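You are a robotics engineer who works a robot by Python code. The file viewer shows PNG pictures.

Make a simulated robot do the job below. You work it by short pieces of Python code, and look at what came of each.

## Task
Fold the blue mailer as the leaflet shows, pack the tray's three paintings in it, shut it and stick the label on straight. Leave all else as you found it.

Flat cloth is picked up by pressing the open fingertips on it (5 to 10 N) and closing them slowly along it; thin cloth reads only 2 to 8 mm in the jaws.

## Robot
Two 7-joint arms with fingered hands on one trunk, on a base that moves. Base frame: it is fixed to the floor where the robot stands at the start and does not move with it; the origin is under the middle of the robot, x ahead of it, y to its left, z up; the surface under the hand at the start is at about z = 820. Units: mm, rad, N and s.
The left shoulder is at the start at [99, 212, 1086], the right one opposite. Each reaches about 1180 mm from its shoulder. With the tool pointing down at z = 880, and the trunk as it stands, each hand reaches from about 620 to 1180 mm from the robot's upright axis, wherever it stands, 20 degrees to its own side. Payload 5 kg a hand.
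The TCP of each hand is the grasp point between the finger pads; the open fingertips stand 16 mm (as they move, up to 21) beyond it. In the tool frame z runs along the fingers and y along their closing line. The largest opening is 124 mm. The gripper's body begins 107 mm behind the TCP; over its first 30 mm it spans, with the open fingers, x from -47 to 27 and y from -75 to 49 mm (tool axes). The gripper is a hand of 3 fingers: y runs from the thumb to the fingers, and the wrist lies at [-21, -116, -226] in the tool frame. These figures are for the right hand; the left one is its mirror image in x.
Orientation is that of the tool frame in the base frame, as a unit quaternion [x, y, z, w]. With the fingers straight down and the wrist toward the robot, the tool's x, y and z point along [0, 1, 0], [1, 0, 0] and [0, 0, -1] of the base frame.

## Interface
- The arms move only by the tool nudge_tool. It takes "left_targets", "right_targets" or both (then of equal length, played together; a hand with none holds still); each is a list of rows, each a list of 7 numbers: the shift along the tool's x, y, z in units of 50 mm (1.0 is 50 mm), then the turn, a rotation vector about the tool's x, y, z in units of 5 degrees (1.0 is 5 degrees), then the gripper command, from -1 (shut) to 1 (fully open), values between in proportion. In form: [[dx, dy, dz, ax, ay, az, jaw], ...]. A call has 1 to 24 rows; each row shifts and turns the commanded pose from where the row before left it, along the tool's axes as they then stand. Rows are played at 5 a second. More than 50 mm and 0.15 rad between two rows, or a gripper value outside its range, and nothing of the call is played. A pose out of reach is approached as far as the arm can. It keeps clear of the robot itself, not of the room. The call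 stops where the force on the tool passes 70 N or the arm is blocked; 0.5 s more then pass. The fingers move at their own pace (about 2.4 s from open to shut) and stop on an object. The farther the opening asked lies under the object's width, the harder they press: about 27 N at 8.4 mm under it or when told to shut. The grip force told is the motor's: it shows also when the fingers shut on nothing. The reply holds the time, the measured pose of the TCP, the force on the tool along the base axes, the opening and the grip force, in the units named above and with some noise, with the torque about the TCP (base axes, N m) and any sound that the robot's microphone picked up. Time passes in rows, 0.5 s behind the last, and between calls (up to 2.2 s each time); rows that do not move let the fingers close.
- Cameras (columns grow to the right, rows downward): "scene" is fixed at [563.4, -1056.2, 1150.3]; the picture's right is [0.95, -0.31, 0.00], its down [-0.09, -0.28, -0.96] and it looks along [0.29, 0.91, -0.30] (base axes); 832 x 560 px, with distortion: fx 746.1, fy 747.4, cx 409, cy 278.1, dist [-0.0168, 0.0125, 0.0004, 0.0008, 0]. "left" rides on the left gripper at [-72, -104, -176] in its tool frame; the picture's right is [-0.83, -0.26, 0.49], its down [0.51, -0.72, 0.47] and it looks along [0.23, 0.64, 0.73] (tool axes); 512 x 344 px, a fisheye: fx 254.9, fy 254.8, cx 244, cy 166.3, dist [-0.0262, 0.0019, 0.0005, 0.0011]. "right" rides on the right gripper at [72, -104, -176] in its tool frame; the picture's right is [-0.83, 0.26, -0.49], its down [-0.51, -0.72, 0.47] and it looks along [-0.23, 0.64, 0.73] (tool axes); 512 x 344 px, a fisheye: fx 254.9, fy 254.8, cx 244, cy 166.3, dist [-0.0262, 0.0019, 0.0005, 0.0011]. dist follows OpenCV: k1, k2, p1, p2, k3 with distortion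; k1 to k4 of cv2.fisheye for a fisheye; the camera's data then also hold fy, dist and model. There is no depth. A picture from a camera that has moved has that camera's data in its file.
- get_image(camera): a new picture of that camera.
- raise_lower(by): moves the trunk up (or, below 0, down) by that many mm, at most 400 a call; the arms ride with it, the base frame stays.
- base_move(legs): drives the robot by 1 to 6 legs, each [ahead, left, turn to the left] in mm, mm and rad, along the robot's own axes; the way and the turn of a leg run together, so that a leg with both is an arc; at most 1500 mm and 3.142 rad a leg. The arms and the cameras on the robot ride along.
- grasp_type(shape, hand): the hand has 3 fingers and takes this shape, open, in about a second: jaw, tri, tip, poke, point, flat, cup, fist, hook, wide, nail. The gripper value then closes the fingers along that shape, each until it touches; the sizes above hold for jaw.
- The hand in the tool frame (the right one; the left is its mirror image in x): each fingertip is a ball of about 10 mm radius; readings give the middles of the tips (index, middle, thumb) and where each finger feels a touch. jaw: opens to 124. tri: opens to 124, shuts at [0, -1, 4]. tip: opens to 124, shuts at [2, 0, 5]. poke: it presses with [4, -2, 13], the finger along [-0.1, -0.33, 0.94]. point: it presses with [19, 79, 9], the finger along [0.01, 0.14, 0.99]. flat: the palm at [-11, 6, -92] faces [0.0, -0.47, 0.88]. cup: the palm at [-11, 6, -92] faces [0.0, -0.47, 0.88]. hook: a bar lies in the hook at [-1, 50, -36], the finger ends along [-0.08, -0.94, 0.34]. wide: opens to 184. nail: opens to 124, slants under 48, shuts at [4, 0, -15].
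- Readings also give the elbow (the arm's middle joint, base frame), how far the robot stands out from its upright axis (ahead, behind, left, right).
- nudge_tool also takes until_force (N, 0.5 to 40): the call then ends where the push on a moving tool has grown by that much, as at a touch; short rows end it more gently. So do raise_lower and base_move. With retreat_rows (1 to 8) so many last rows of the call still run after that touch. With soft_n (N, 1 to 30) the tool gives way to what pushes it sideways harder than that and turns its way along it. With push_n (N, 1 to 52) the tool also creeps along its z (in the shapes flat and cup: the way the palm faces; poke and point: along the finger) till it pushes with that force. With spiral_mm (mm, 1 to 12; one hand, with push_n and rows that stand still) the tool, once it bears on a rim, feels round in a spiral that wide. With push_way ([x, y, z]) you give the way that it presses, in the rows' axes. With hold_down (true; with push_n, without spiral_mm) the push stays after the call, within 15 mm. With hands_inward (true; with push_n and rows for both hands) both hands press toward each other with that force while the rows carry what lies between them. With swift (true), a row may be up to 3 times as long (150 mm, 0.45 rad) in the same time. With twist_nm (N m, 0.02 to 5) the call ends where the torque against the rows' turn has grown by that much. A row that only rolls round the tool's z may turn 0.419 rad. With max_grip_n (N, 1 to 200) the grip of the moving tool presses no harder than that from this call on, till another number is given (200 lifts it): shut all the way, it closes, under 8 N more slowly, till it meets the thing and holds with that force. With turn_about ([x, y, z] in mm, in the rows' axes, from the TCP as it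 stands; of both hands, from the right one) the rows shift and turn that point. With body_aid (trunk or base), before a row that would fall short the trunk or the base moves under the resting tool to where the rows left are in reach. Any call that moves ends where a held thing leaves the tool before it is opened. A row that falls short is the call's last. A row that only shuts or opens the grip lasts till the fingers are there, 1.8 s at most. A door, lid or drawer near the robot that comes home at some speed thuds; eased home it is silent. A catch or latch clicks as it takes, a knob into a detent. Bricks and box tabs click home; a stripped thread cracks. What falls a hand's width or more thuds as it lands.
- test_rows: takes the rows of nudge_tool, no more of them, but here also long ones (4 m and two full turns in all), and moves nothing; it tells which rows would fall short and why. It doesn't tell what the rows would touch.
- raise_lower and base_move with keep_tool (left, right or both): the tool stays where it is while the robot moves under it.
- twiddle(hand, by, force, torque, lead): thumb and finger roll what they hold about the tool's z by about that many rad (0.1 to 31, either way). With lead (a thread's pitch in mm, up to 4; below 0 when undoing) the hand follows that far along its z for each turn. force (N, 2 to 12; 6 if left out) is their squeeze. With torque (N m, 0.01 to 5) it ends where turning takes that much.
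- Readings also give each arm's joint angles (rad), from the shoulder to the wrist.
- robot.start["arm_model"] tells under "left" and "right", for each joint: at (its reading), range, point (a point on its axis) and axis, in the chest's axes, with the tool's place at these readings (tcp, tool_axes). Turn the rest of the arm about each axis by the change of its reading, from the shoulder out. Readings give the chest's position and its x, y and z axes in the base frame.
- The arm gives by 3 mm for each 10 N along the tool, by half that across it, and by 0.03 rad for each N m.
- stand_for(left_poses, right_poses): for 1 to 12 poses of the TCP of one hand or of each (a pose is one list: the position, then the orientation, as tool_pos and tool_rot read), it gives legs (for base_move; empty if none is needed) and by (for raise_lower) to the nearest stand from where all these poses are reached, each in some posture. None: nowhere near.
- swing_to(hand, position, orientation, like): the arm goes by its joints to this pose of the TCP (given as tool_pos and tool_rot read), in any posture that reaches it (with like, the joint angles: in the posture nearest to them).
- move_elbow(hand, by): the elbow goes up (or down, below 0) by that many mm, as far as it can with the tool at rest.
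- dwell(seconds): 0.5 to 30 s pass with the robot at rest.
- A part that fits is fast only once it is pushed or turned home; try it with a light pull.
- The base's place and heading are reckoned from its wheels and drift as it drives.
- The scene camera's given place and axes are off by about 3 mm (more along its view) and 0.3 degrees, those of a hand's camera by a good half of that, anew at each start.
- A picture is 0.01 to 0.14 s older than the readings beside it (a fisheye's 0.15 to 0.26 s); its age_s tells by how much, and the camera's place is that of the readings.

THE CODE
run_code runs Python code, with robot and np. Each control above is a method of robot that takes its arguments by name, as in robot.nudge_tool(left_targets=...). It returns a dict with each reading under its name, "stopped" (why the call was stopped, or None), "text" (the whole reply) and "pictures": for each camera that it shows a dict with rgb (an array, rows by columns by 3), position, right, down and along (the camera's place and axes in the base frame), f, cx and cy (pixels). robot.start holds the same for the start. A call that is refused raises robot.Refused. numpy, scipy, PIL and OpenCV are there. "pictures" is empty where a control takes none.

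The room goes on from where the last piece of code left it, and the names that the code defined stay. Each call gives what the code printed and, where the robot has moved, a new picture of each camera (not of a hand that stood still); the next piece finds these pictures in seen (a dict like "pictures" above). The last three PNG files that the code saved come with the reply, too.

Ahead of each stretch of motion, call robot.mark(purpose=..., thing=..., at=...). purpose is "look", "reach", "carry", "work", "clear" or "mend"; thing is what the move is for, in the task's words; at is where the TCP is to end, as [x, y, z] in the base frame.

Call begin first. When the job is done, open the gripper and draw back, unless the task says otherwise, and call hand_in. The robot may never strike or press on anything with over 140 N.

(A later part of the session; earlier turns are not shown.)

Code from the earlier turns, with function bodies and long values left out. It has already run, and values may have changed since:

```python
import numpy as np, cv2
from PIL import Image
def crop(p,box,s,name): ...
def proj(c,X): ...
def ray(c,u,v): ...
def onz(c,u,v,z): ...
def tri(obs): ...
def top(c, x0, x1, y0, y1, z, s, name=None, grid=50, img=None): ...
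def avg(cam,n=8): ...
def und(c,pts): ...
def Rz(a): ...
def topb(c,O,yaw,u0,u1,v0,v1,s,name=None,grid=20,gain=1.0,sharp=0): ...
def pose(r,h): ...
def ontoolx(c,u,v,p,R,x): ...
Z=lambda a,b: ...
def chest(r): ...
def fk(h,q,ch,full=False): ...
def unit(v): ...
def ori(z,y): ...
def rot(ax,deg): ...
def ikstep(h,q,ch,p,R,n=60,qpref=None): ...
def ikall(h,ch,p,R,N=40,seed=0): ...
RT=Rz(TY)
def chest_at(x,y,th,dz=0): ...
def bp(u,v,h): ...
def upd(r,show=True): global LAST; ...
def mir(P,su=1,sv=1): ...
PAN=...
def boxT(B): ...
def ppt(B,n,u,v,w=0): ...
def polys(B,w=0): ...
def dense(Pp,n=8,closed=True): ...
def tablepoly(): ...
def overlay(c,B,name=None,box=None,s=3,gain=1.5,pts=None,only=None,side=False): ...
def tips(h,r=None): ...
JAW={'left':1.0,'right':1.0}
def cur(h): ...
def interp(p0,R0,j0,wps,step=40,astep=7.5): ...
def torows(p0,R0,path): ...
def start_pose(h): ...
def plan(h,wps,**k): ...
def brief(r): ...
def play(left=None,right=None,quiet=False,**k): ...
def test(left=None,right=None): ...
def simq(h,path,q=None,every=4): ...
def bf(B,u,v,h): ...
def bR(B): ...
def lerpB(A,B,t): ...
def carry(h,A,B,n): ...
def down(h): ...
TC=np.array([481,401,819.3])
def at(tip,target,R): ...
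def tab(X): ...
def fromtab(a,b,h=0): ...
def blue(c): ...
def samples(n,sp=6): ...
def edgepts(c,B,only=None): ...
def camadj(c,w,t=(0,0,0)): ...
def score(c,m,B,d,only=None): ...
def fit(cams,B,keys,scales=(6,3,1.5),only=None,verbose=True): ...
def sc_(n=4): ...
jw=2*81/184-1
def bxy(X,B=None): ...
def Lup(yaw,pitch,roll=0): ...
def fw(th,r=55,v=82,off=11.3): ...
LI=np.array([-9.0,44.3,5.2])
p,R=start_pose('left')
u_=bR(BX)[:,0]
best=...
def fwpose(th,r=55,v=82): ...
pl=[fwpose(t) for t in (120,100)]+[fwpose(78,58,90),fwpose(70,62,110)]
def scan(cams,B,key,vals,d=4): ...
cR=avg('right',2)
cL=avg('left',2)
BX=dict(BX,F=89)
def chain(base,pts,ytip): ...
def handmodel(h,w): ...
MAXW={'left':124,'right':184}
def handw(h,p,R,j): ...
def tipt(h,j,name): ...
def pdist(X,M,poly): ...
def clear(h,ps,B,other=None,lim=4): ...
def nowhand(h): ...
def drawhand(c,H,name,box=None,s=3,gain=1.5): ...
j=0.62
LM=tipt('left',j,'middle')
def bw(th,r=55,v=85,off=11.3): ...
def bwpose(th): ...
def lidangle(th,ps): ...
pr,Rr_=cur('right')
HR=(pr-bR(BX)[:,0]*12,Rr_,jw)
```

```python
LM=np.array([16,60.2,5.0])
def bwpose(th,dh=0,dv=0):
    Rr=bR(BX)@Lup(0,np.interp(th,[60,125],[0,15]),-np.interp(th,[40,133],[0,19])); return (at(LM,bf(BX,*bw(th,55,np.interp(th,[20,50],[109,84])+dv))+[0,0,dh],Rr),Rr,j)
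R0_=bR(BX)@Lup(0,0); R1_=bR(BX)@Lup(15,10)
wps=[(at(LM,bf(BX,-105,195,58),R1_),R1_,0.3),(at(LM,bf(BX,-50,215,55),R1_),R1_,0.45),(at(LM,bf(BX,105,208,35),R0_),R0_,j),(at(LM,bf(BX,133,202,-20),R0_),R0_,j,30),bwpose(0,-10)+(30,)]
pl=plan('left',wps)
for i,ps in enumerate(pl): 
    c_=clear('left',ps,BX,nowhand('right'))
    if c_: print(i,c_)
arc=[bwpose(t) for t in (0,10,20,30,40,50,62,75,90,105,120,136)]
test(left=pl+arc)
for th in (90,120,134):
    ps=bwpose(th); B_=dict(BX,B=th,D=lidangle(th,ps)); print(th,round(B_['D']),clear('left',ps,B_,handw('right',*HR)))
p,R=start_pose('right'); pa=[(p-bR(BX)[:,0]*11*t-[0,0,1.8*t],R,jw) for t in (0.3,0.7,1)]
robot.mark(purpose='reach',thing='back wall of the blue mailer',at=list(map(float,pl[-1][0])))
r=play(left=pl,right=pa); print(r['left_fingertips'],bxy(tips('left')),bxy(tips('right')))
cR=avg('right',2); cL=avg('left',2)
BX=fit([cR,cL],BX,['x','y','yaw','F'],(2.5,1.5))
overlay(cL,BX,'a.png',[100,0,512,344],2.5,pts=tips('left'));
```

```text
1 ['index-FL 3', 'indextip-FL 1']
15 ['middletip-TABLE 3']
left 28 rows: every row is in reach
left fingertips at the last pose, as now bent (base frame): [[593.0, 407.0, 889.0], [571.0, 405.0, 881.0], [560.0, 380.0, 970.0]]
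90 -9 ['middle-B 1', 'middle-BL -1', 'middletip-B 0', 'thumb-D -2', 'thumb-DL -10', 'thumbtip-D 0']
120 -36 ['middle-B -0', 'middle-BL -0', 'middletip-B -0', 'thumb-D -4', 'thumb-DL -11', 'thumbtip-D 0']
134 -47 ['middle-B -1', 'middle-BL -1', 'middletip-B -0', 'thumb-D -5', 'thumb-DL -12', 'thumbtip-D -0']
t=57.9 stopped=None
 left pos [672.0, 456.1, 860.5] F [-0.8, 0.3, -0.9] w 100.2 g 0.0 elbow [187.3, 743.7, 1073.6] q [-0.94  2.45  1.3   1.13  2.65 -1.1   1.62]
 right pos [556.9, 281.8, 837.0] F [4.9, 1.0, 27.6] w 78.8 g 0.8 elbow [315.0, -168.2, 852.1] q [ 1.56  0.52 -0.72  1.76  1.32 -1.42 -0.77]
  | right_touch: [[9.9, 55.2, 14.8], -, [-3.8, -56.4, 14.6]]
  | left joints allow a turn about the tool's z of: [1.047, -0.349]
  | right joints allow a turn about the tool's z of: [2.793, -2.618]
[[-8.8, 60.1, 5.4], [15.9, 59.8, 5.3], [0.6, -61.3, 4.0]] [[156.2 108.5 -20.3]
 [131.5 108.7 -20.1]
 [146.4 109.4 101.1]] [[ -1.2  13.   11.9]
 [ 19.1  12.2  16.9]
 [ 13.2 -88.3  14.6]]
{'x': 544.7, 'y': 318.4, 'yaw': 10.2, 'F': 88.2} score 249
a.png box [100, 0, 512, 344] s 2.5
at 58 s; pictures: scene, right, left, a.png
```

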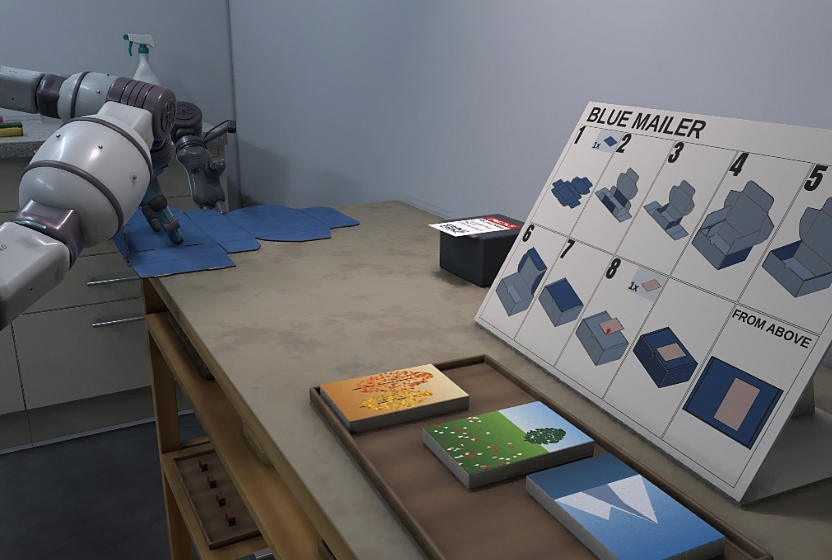

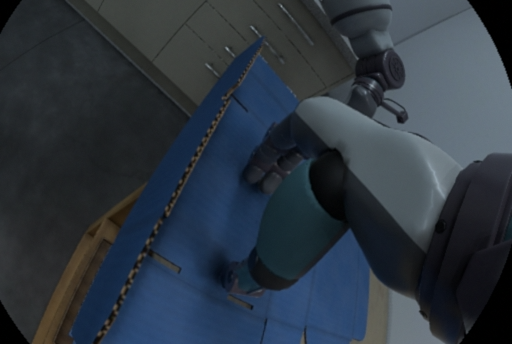

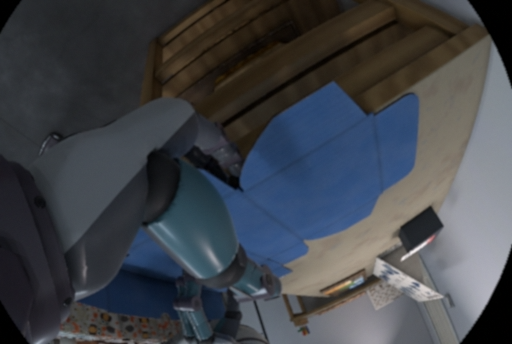

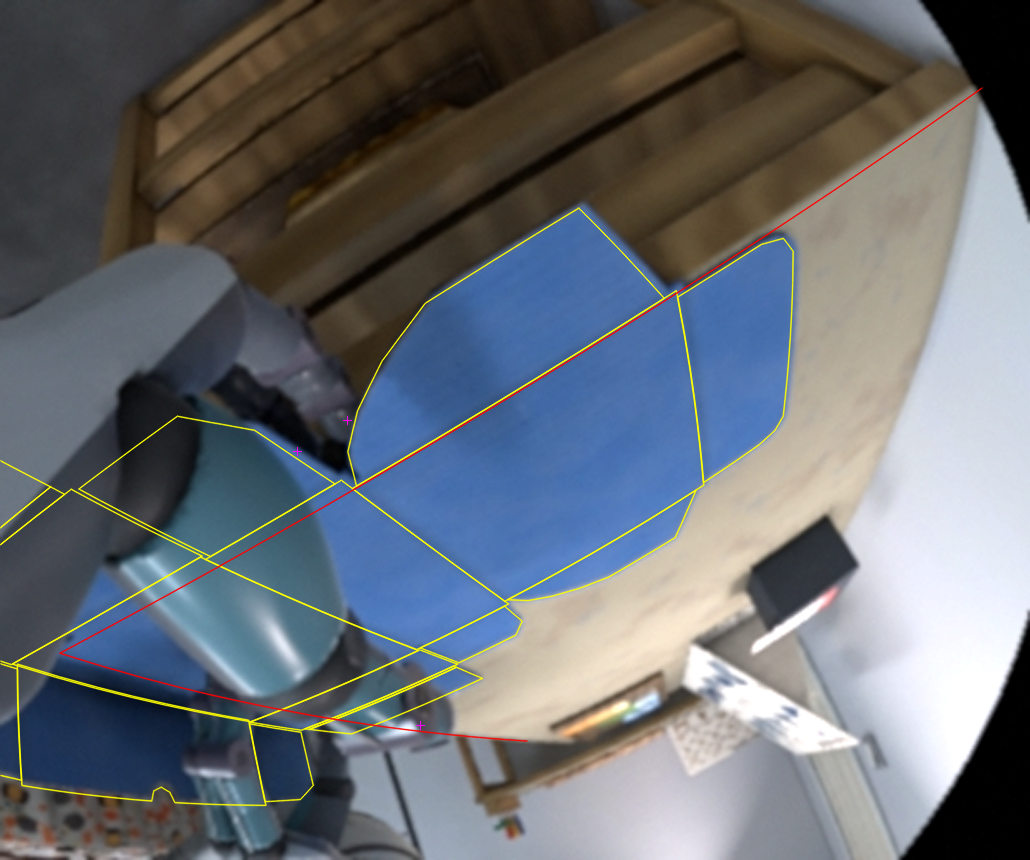

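```python
BX=dict(BX,x=545.5,y=318.6,yaw=10.1)
robot.mark(purpose='work',thing='back wall of the blue mailer',at=list(map(float,bwpose(136)[0])))
r=play(left=[bwpose(t) for t in (0,8,17,27,38,50,62,74,86,95,95,95)]); print(bxy(tips('left')),bxy(tips('right')))
cR=avg('right',2); cL=avg('left',2); cS=sc_()
Bg=dict(BX,B=90,D=-9); Bo=fit([cR,cL,cS],Bg,['x','y','yaw','B','D','DL','BL','T'],(5,2.5,1.5))
overlay(cL,Bo,'a.png',[100,0,512,344],2.5,pts=tips('left')); overlay(cS,Bo,'b.png',[60,60,300,300],4);
```

```text
t=60.7 stopped=None
 left pos [617.8, 414.3, 941.5] F [5.3, 0.9, 1.0] w 99.4 g 0.1 elbow [136.2, 783.7, 1147.7] q [-0.72  2.33  1.23  1.52  2.42 -0.86  1.81]
 right pos [555.2, 282.5, 838.2] F [1.5, -0.1, 28.2] w 78.7 g 0.2 elbow [312.7, -166.7, 851.3] q [ 1.56  0.52 -0.72  1.76  1.32 -1.42 -0.77]
  | left_mean force: [5.07, 2.0, -0.15]
  | left_touch: [-, [22.4, 54.4, 4.9], [-26.5, -35.2, -86.1]]
  | right_mean force: [1.61, -0.02, 27.01]
  | right_touch: [[11.7, 54.6, 14.4], -, [-3.1, -57.5, 15.5]]
  | left joints allow a turn about the tool's z of: [1.047, -1.047]
[[107.9  84.4  64.5]
 [ 85.3  84.9  62.9]
 [ 75.   68.9 180. ]] [[ -2.7  13.8  13.3]
 [ 18.5  13.1  18. ]
 [ 11.6 -87.9  15. ]]
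{'x': 541.1, 'y': 320.6, 'yaw': 11.2, 'B': 85.5, 'D': -7.8, 'DL': -8.9, 'BL': 0.1, 'T': 0.8} score 421
a.png box [100, 0, 512, 344] s 2.5
b.png box [60, 60, 300, 300] s 4
at 61 s; pictures: scene, left, a.png, b.png
```

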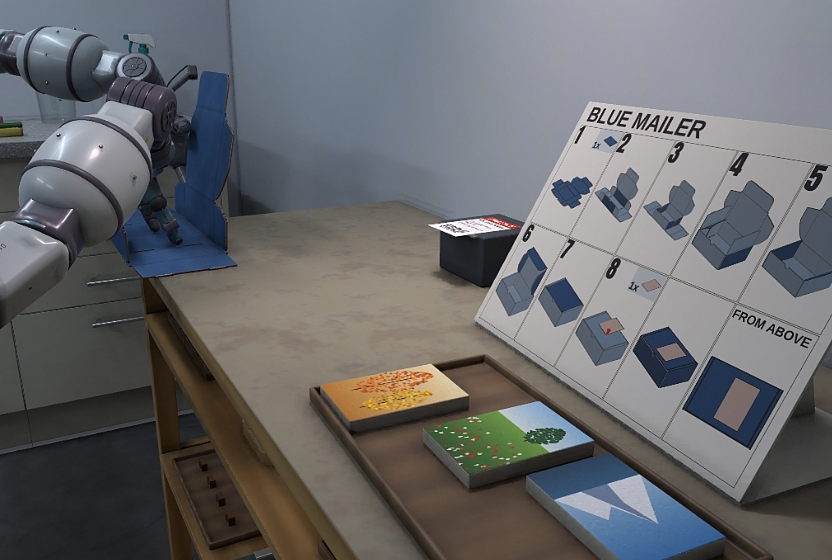

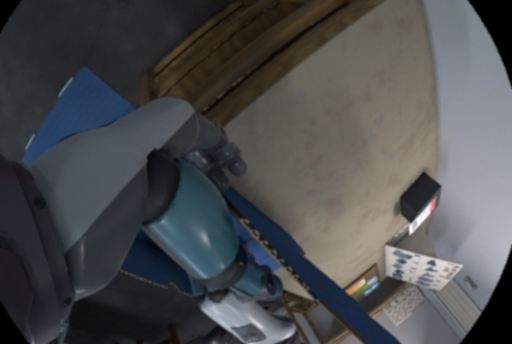

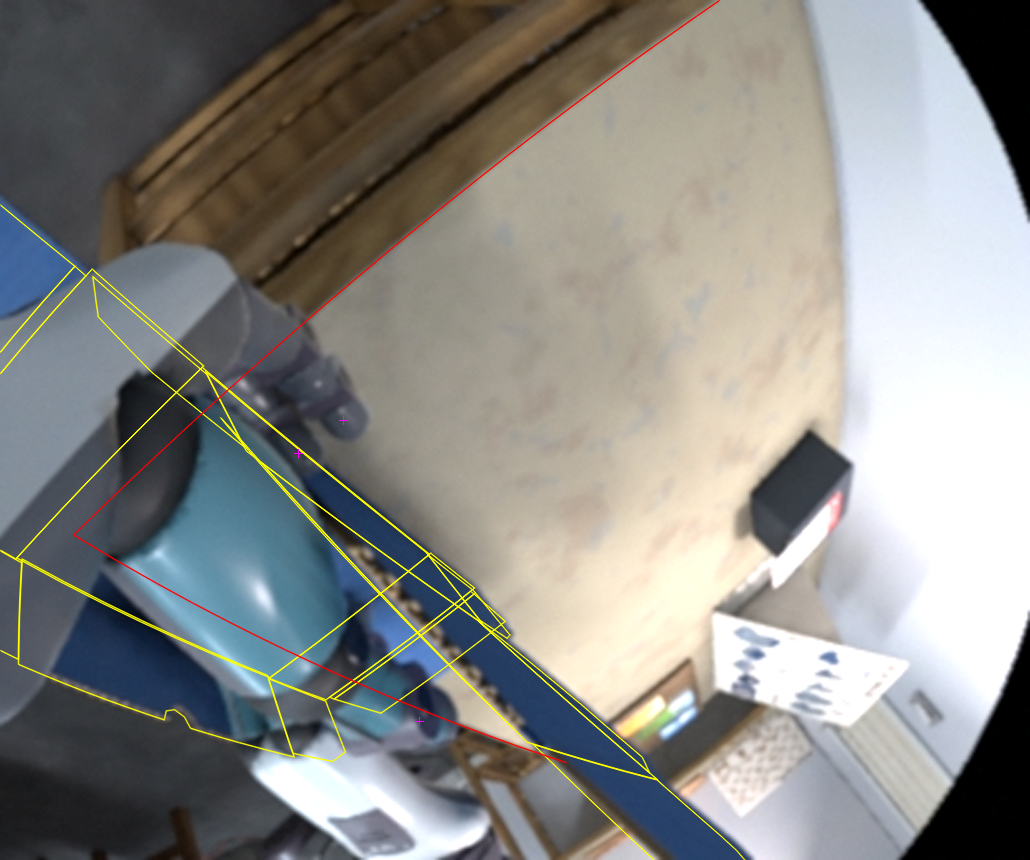

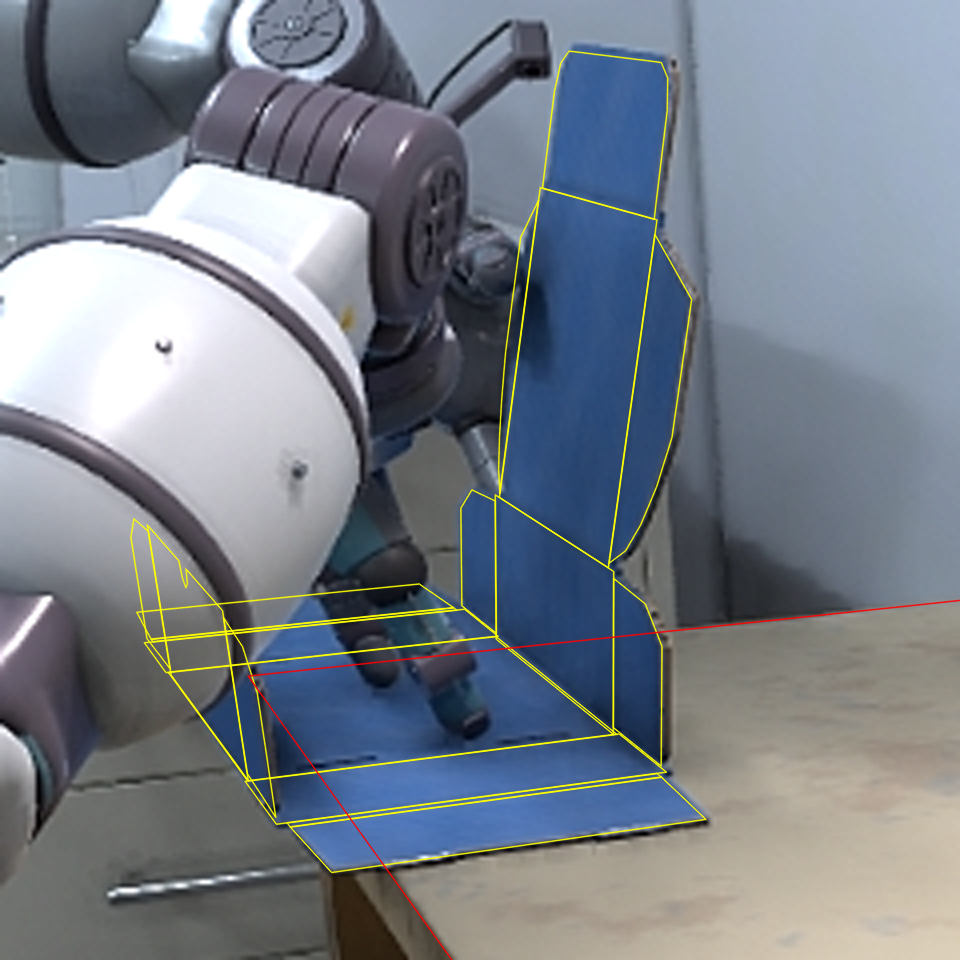

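```python
BX=dict(BX,x=542,y=320,yaw=11.0)
def bwpose(th,r=60,v=84,roll=None):
    Rr=bR(BX)@Lup(0,np.interp(th,[60,125],[0,15]),-(np.interp(th,[40,133],[0,21]) if roll is None else roll)); return (at(LM,bf(BX,*bw(th,r,v)),Rr),Rr,j)
r=play(left=[bwpose(t) for t in (99,107,115,122,128,132,132,132)]); print(bxy(tips('left')),bxy(tips('right')))
cR=avg('right',2); cL=avg('left',2); cS=sc_()
Bg=dict(BX,B=125,D=-40,DL=-10); Bo=fit([cR,cL,cS],Bg,['x','y','yaw','B','D','DL','BL','T'],(5,2.5,1.5))
overlay(cR,Bo,'a.png',[0,0,512,344],2.5,pts=tips('left')); overlay(cS,Bo,'b.png',[60,60,300,300],4,side=True);
```

```text
t=62.5 stopped=None
 left pos [567.9, 399.4, 938.4] F [8.8, 0.5, 3.6] w 100.9 g 0.1 elbow [98.5, 803.6, 1184.3] q [-0.6   2.26  1.1   1.76  2.18 -0.68  1.92]
 right pos [553.8, 281.1, 838.1] F [-0.4, 0.1, 28.0] w 78.4 g 0.7 elbow [316.1, -163.9, 852.9] q [ 1.56  0.52 -0.72  1.76  1.33 -1.42 -0.78]
  | left_mean force: [9.06, 0.29, 2.93]
  | left_touch: [-, [21.7, 60.9, 5.9], [-25.8, -36.0, -87.1]]
  | right_mean force: [-1.11, -0.43, 27.9]
  | right_touch: [[12.3, 55.4, 15.3], -, [-3.2, -56.9, 14.9]]
  | left joints allow a turn about the tool's z of: [1.047, -1.745]
[[ 70.8  81.   66.7]
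 [ 50.4  83.3  57.7]
 [ 16.5  54.6 171.7]] [[ -2.8  10.3  13.4]
 [ 19.8   9.8  18. ]
 [ 12.  -89.6  13.9]]
{'x': 537.9, 'y': 318.9, 'yaw': 12.5, 'B': 118.5, 'D': -26.9, 'DL': -19.1, 'BL': -7.9, 'T': 0.7} score 365
a.png box [0, 0, 512, 344] s 2.5
b.png box [60, 60, 300, 300] s 4
at 63 s; pictures: scene, left, a.png, b.png
```

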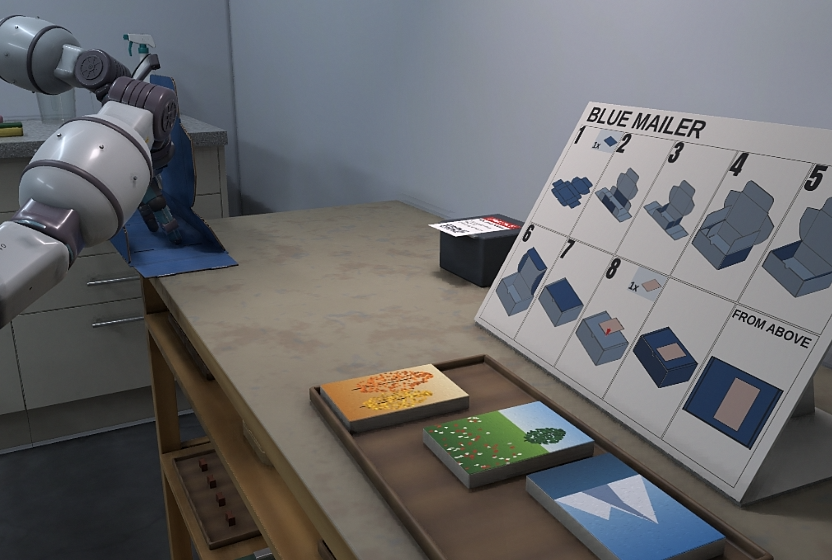

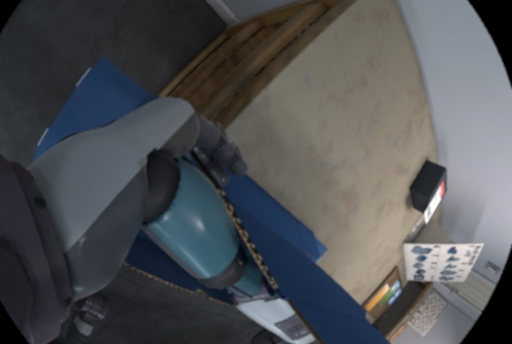

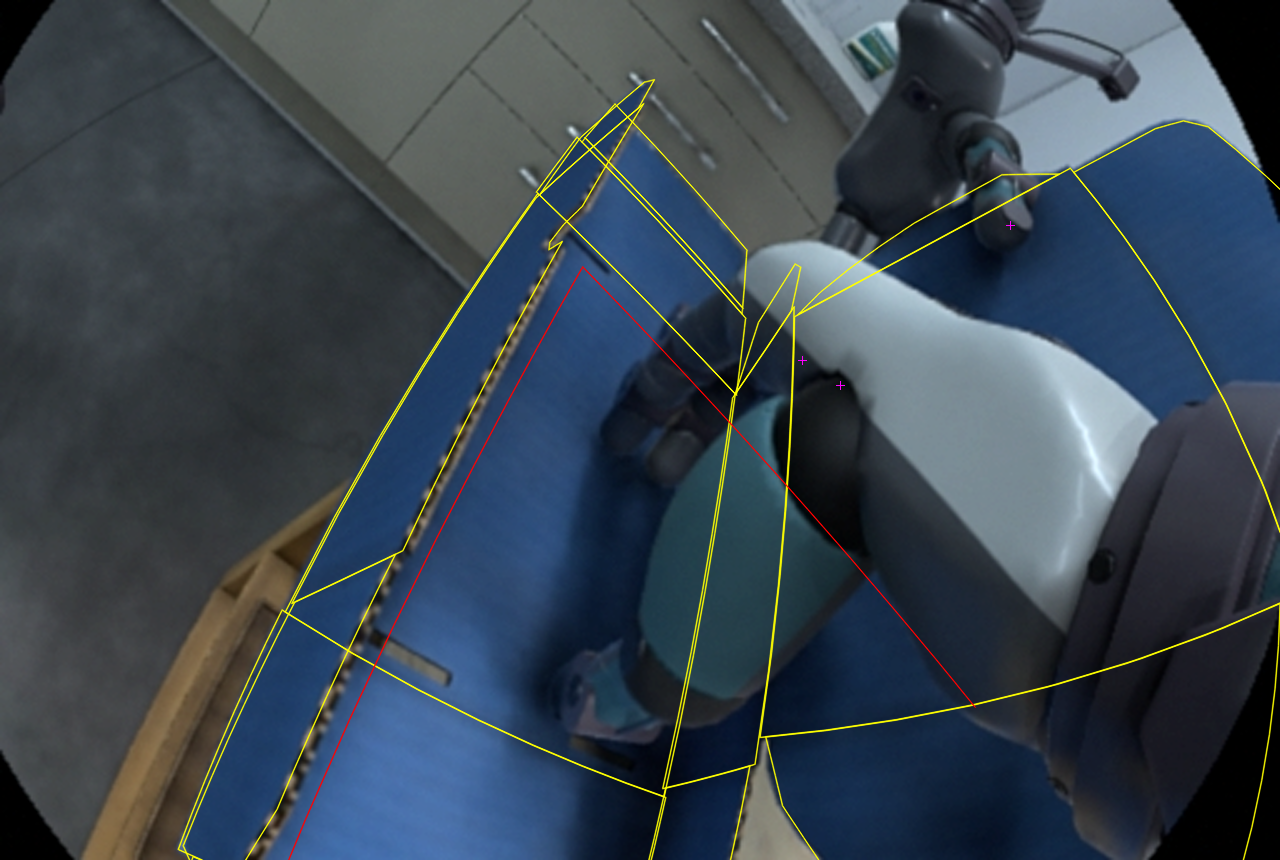

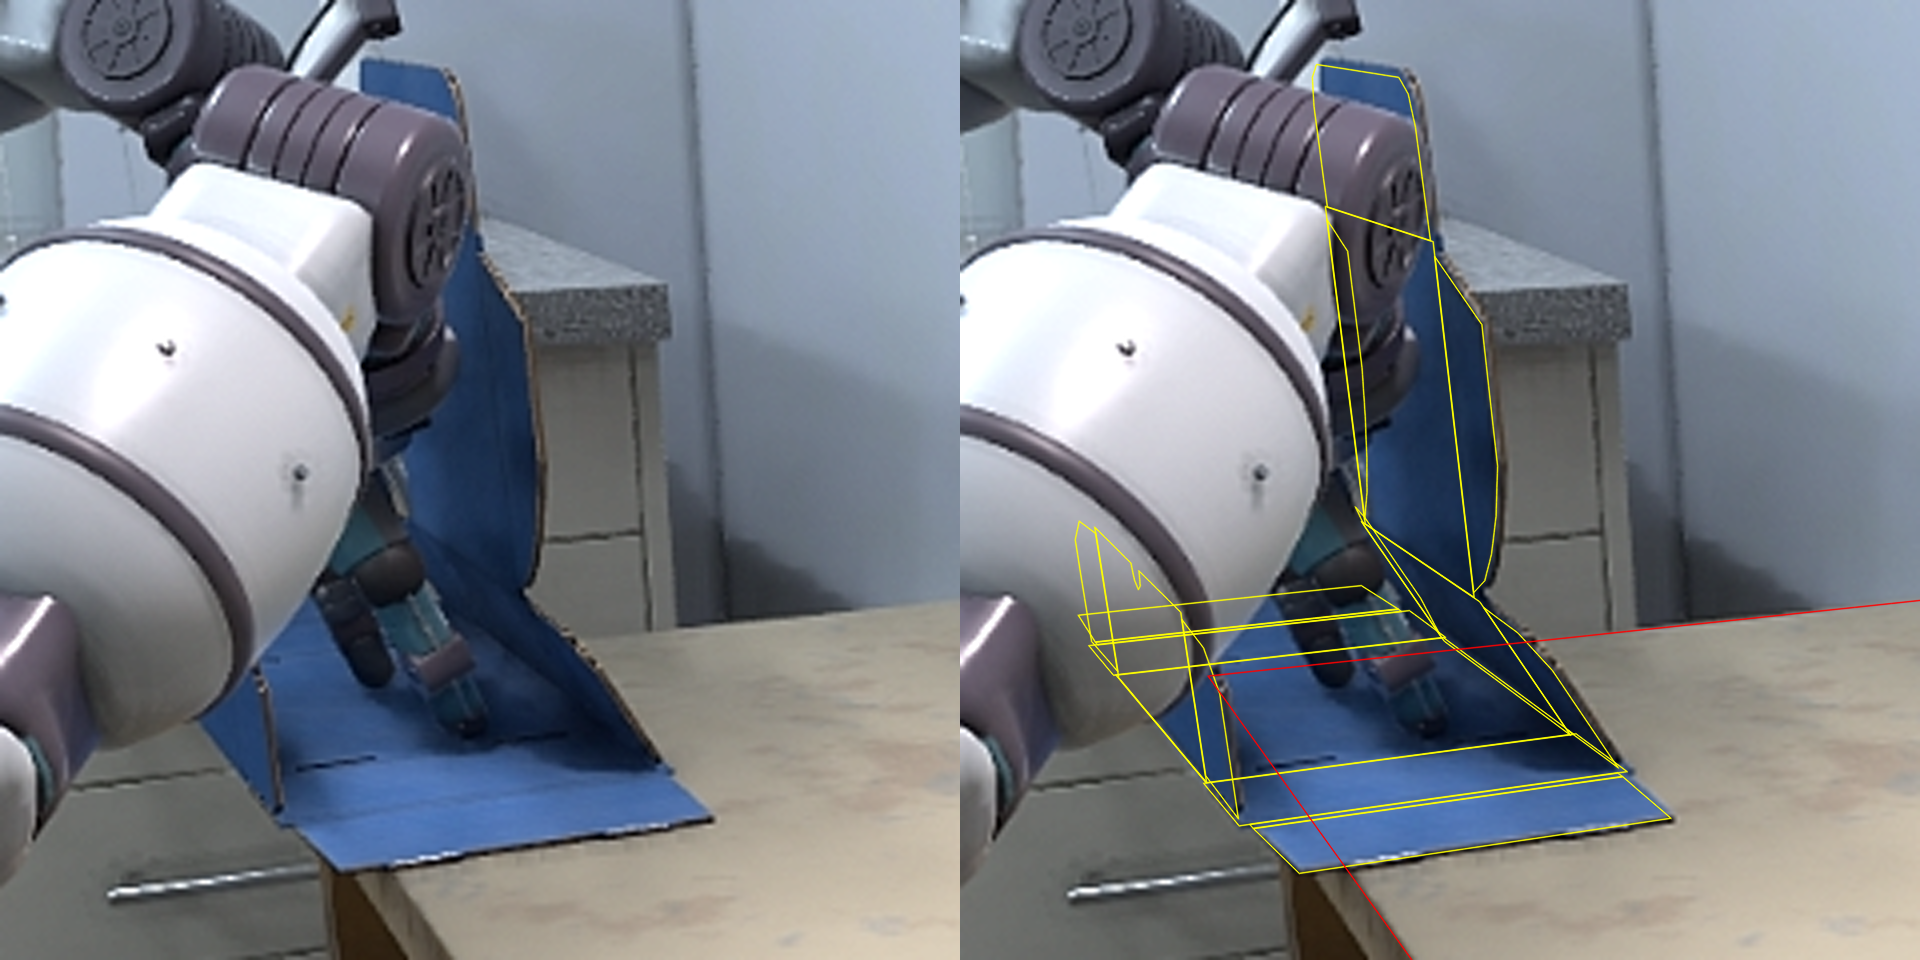

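```python
BX=dict(BX,x=538,y=319,yaw=12.4); u_=bR(BX)[:,0]; v_=bR(BX)[:,1]
p,R=start_pose('left'); pr,Rr=start_pose('right'); piv=(tips('right')[0]+tips('right')[2])/2-[0,0,11]; ax=unit(tips('right')[0]-tips('right')[2]); ax[2]=0
def about(p,R,piv,ax,deg): M=rot(ax,deg); return piv+M@(p-piv),M@R
pa=[about(pr,Rr,piv,ax,-d)+(jw,) for d in (3,6,7)]
pl=[(p-u_*12*t-[0,0,12.5*t],R,j) for t in (0.1,0.3,0.55,0.8,1,1,1)]
r=play(left=pl,right=pa); print(bxy(tips('left')),bxy(tips('right')))
cR=avg('right',2); cL=avg('left',2); cS=sc_()
Bg=dict(BX,B=132,D=-42,DL=-19,BL=-5); Bo=fit([cR,cL,cS],Bg,['x','y','yaw','B','D'],(4,2.5,1.5))
overlay(cR,Bo,'a.png',[0,0,512,344],2.5,pts=tips('left')); overlay(cS,Bo,'b.png',[60,60,300,300],4,side=True);
```

```text
t=64.5 stopped=None
 left pos [556.2, 396.8, 928.1] F [7.8, 1.2, 8.7] w 99.1 g 0.1 elbow [96.6, 804.9, 1181.8] q [-0.59  2.24  1.08  1.79  2.15 -0.66  1.93]
 right pos [552.5, 282.6, 838.8] F [-3.5, -0.9, 25.0] w 78.5 g 0.7 elbow [302.5, -181.3, 841.8] q [ 1.51  0.55 -0.7   1.84  1.26 -1.34 -0.8 ]
  | left_mean force: [9.15, 2.04, 8.23]
  | left_touch: [-, [23.0, 72.4, -11.0], [-25.4, -35.8, -87.2]]
  | right_mean force: [-2.97, -1.49, 25.9]
  | right_touch: [[13.0, 54.5, 14.7], -, [-4.4, -56.4, 15.5]]
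  | left joints allow a turn about the tool's z of: [6.283, -1.745]
  | right joints allow a turn about the tool's z of: [2.967, -2.793]
[[ 65.1  79.6  56.6]
 [ 42.1  82.1  48.8]
 [  9.8  54.7 160.3]] [[  1.4  12.3  14.4]
 [ 23.2  11.   21.7]
 [ 14.  -90.1  15.3]]
{'x': 538.2, 'y': 320.2, 'yaw': 12.5, 'B': 133.8, 'D': -44.4} score 399
a.png box [0, 0, 512, 344] s 2.5
b.png box [60, 60, 300, 300] s 4
at 65 s; pictures: scene, right, left, a.png, b.png
```

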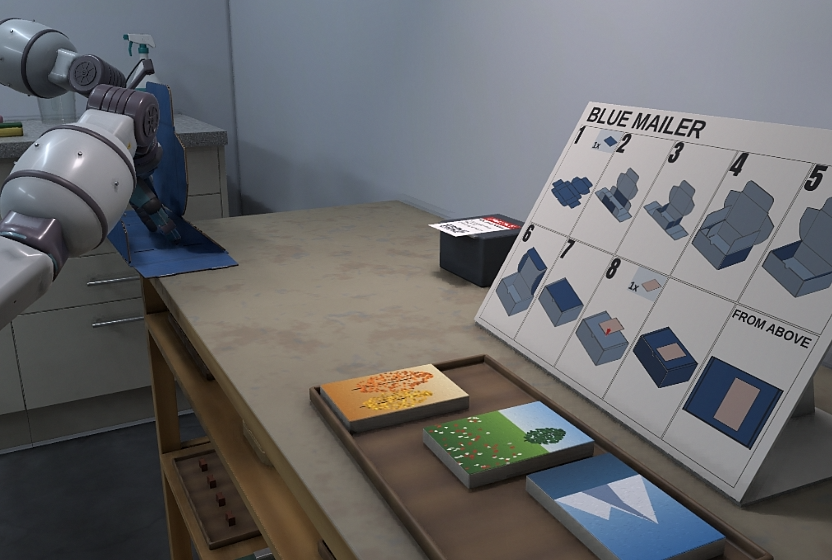

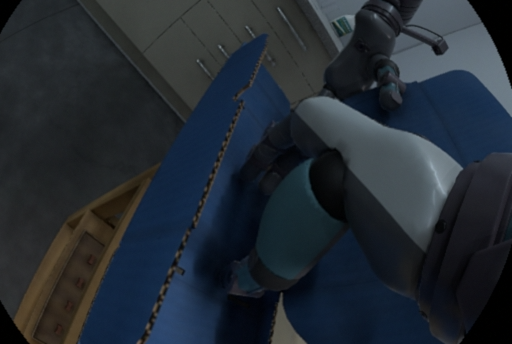

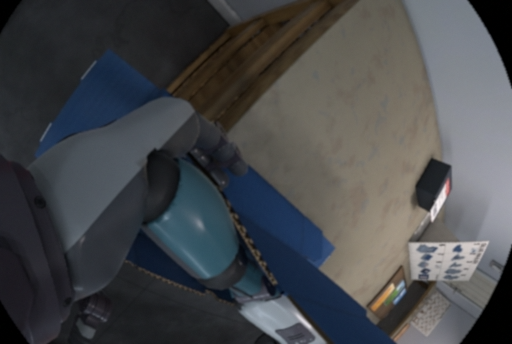

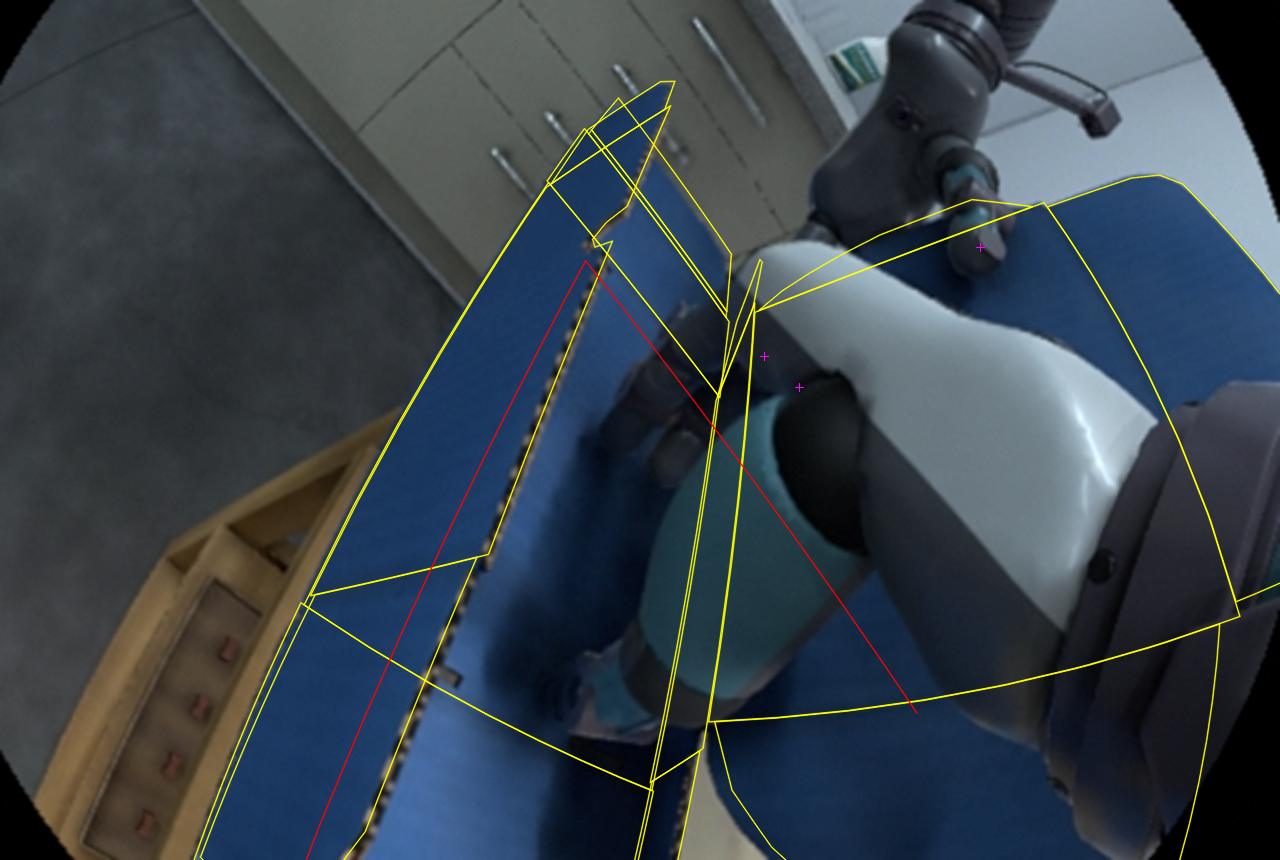

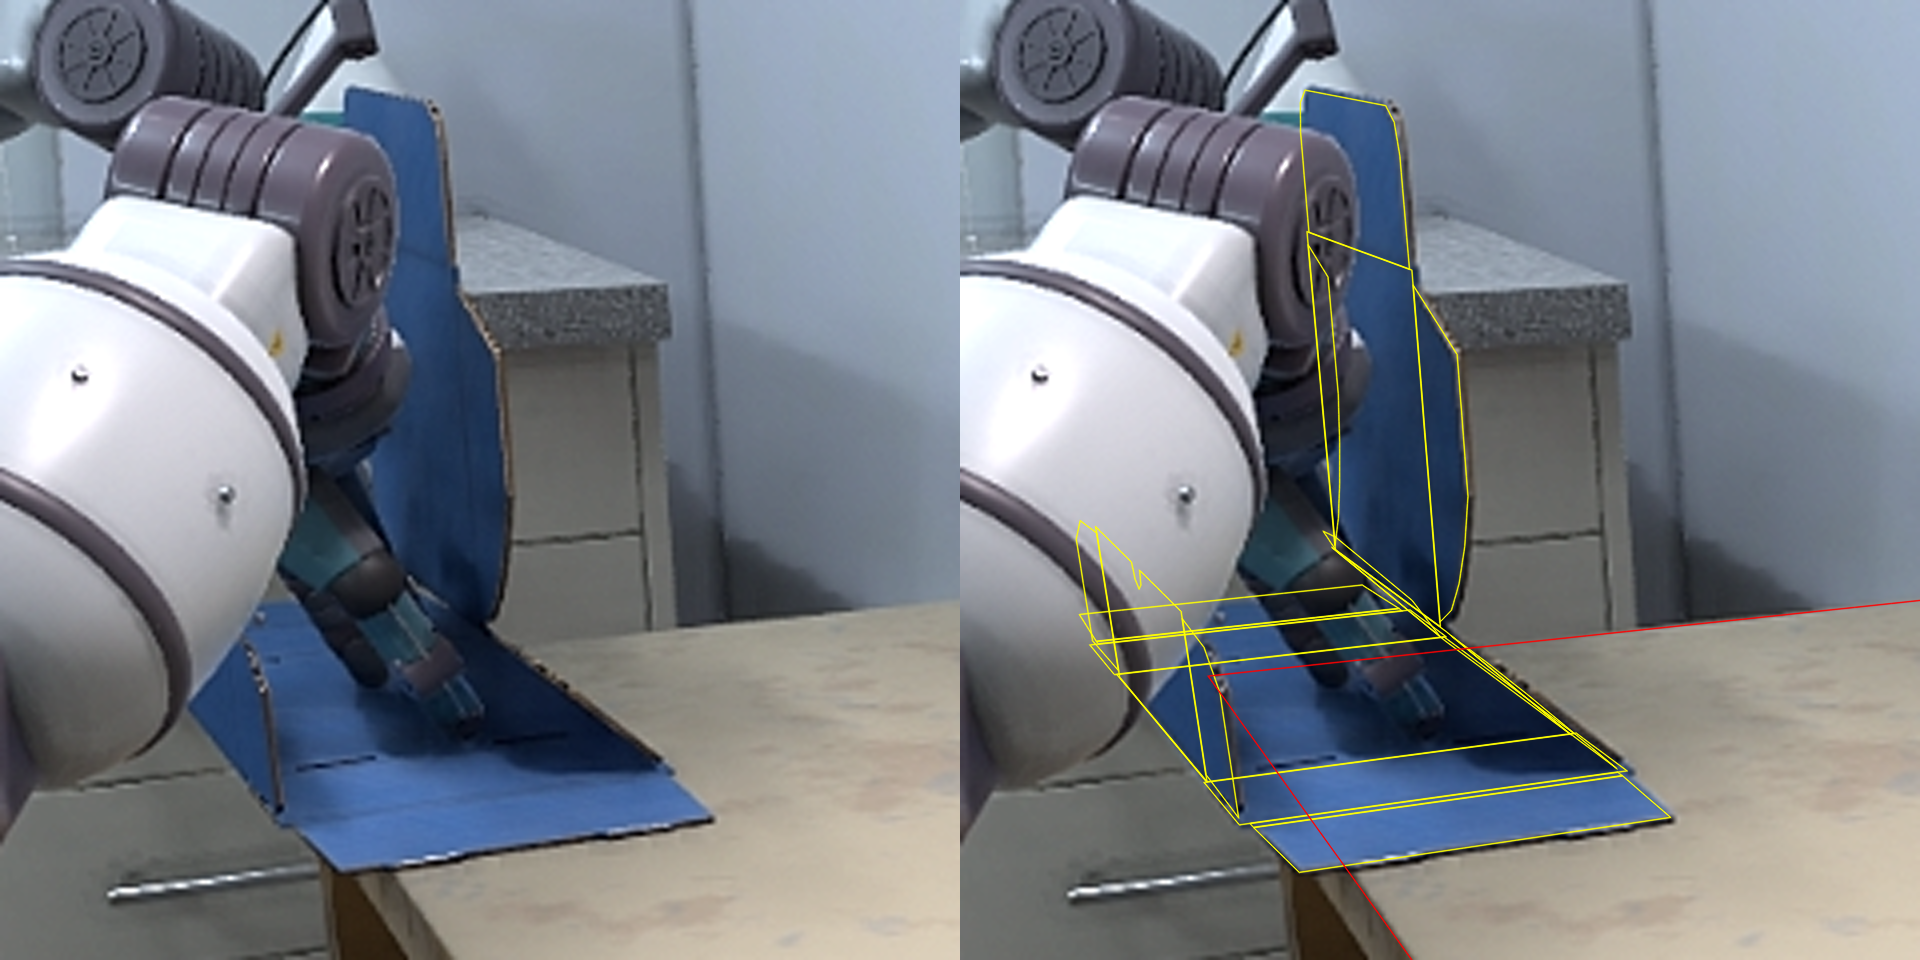

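```python
BX=dict(BX,x=538.3,y=319.8,yaw=12.4)
pl=[bwpose(t,58,84,21) for t in (128,116,102,90)]+[bwpose(82,54,110,26),bwpose(79,50,140,32),bwpose(78,48,165,38)]
for ps in pl[3:]: print(clear('left',ps,dict(BX,B=90,D=-10)))
robot.mark(purpose='clear',thing='back wall of the blue mailer',at=list(map(float,pl[-1][0])))
r=play(left=pl); print(bxy(tips('left')),bxy(tips('right')))
cR=avg('right',2); cL=avg('left',2); cS=sc_(); cams=[cR,cL,cS]
Bg=dict(BX,B=90,D=-15,DL=0,BL=0); Bg=scan([cS],Bg,'D',np.arange(-40,5,3.),3); BX=fit(cams,Bg,['x','y','yaw','B','D','F','DL'],(4,2.5,1.5))
overlay(cR,BX,'a.png',[0,0,512,344],2.5,pts=tips('left')); overlay(cS,BX,'b.png',[60,60,300,300],4,side=True);overlay(cL,BX,'c.png',[0,0,512,344],2.5);
```

```text
['middle-B 1', 'middle-BL -0', 'middletip-B 0']
[]
[]
[]
t=66.4 stopped=None
 left pos [572.9, 497.1, 924.5] F [-0.9, 0.2, 0.1] w 100.2 g 0.0 elbow [33.8, 843.4, 1096.0] q [-0.85  2.06  1.32  1.7   2.35 -0.57  1.39]
 right pos [552.4, 282.1, 838.6] F [-2.9, 0.1, 24.9] w 78.5 g 0.9 elbow [301.0, -181.6, 838.4] q [ 1.52  0.55 -0.7   1.84  1.26 -1.34 -0.8 ]
  | right_touch: [[11.9, 54.1, 15.3], -, [-4.3, -56.9, 14.9]]
  | left joints allow a turn about the tool's z of: [0.524, -2.094]
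[[114.5 164.   61.9]
 [ 96.8 165.7  47.4]
 [ 34.  158.3 150.9]] [[  0.8  11.1  14.2]
 [ 22.6   9.8  21.5]
 [ 13.5 -89.9  14.9]]
{'x': 538.2, 'y': 316.9, 'yaw': 12.5, 'B': 85.6, 'D': -20.6, 'F': 87.6, 'DL': -8.9} score 366
a.png box [0, 0, 512, 344] s 2.5
b.png box [60, 60, 300, 300] s 4
c.png box [0, 0, 512, 344] s 2.5
at 66 s; pictures: scene, left, a.png, b.png, c.png
```

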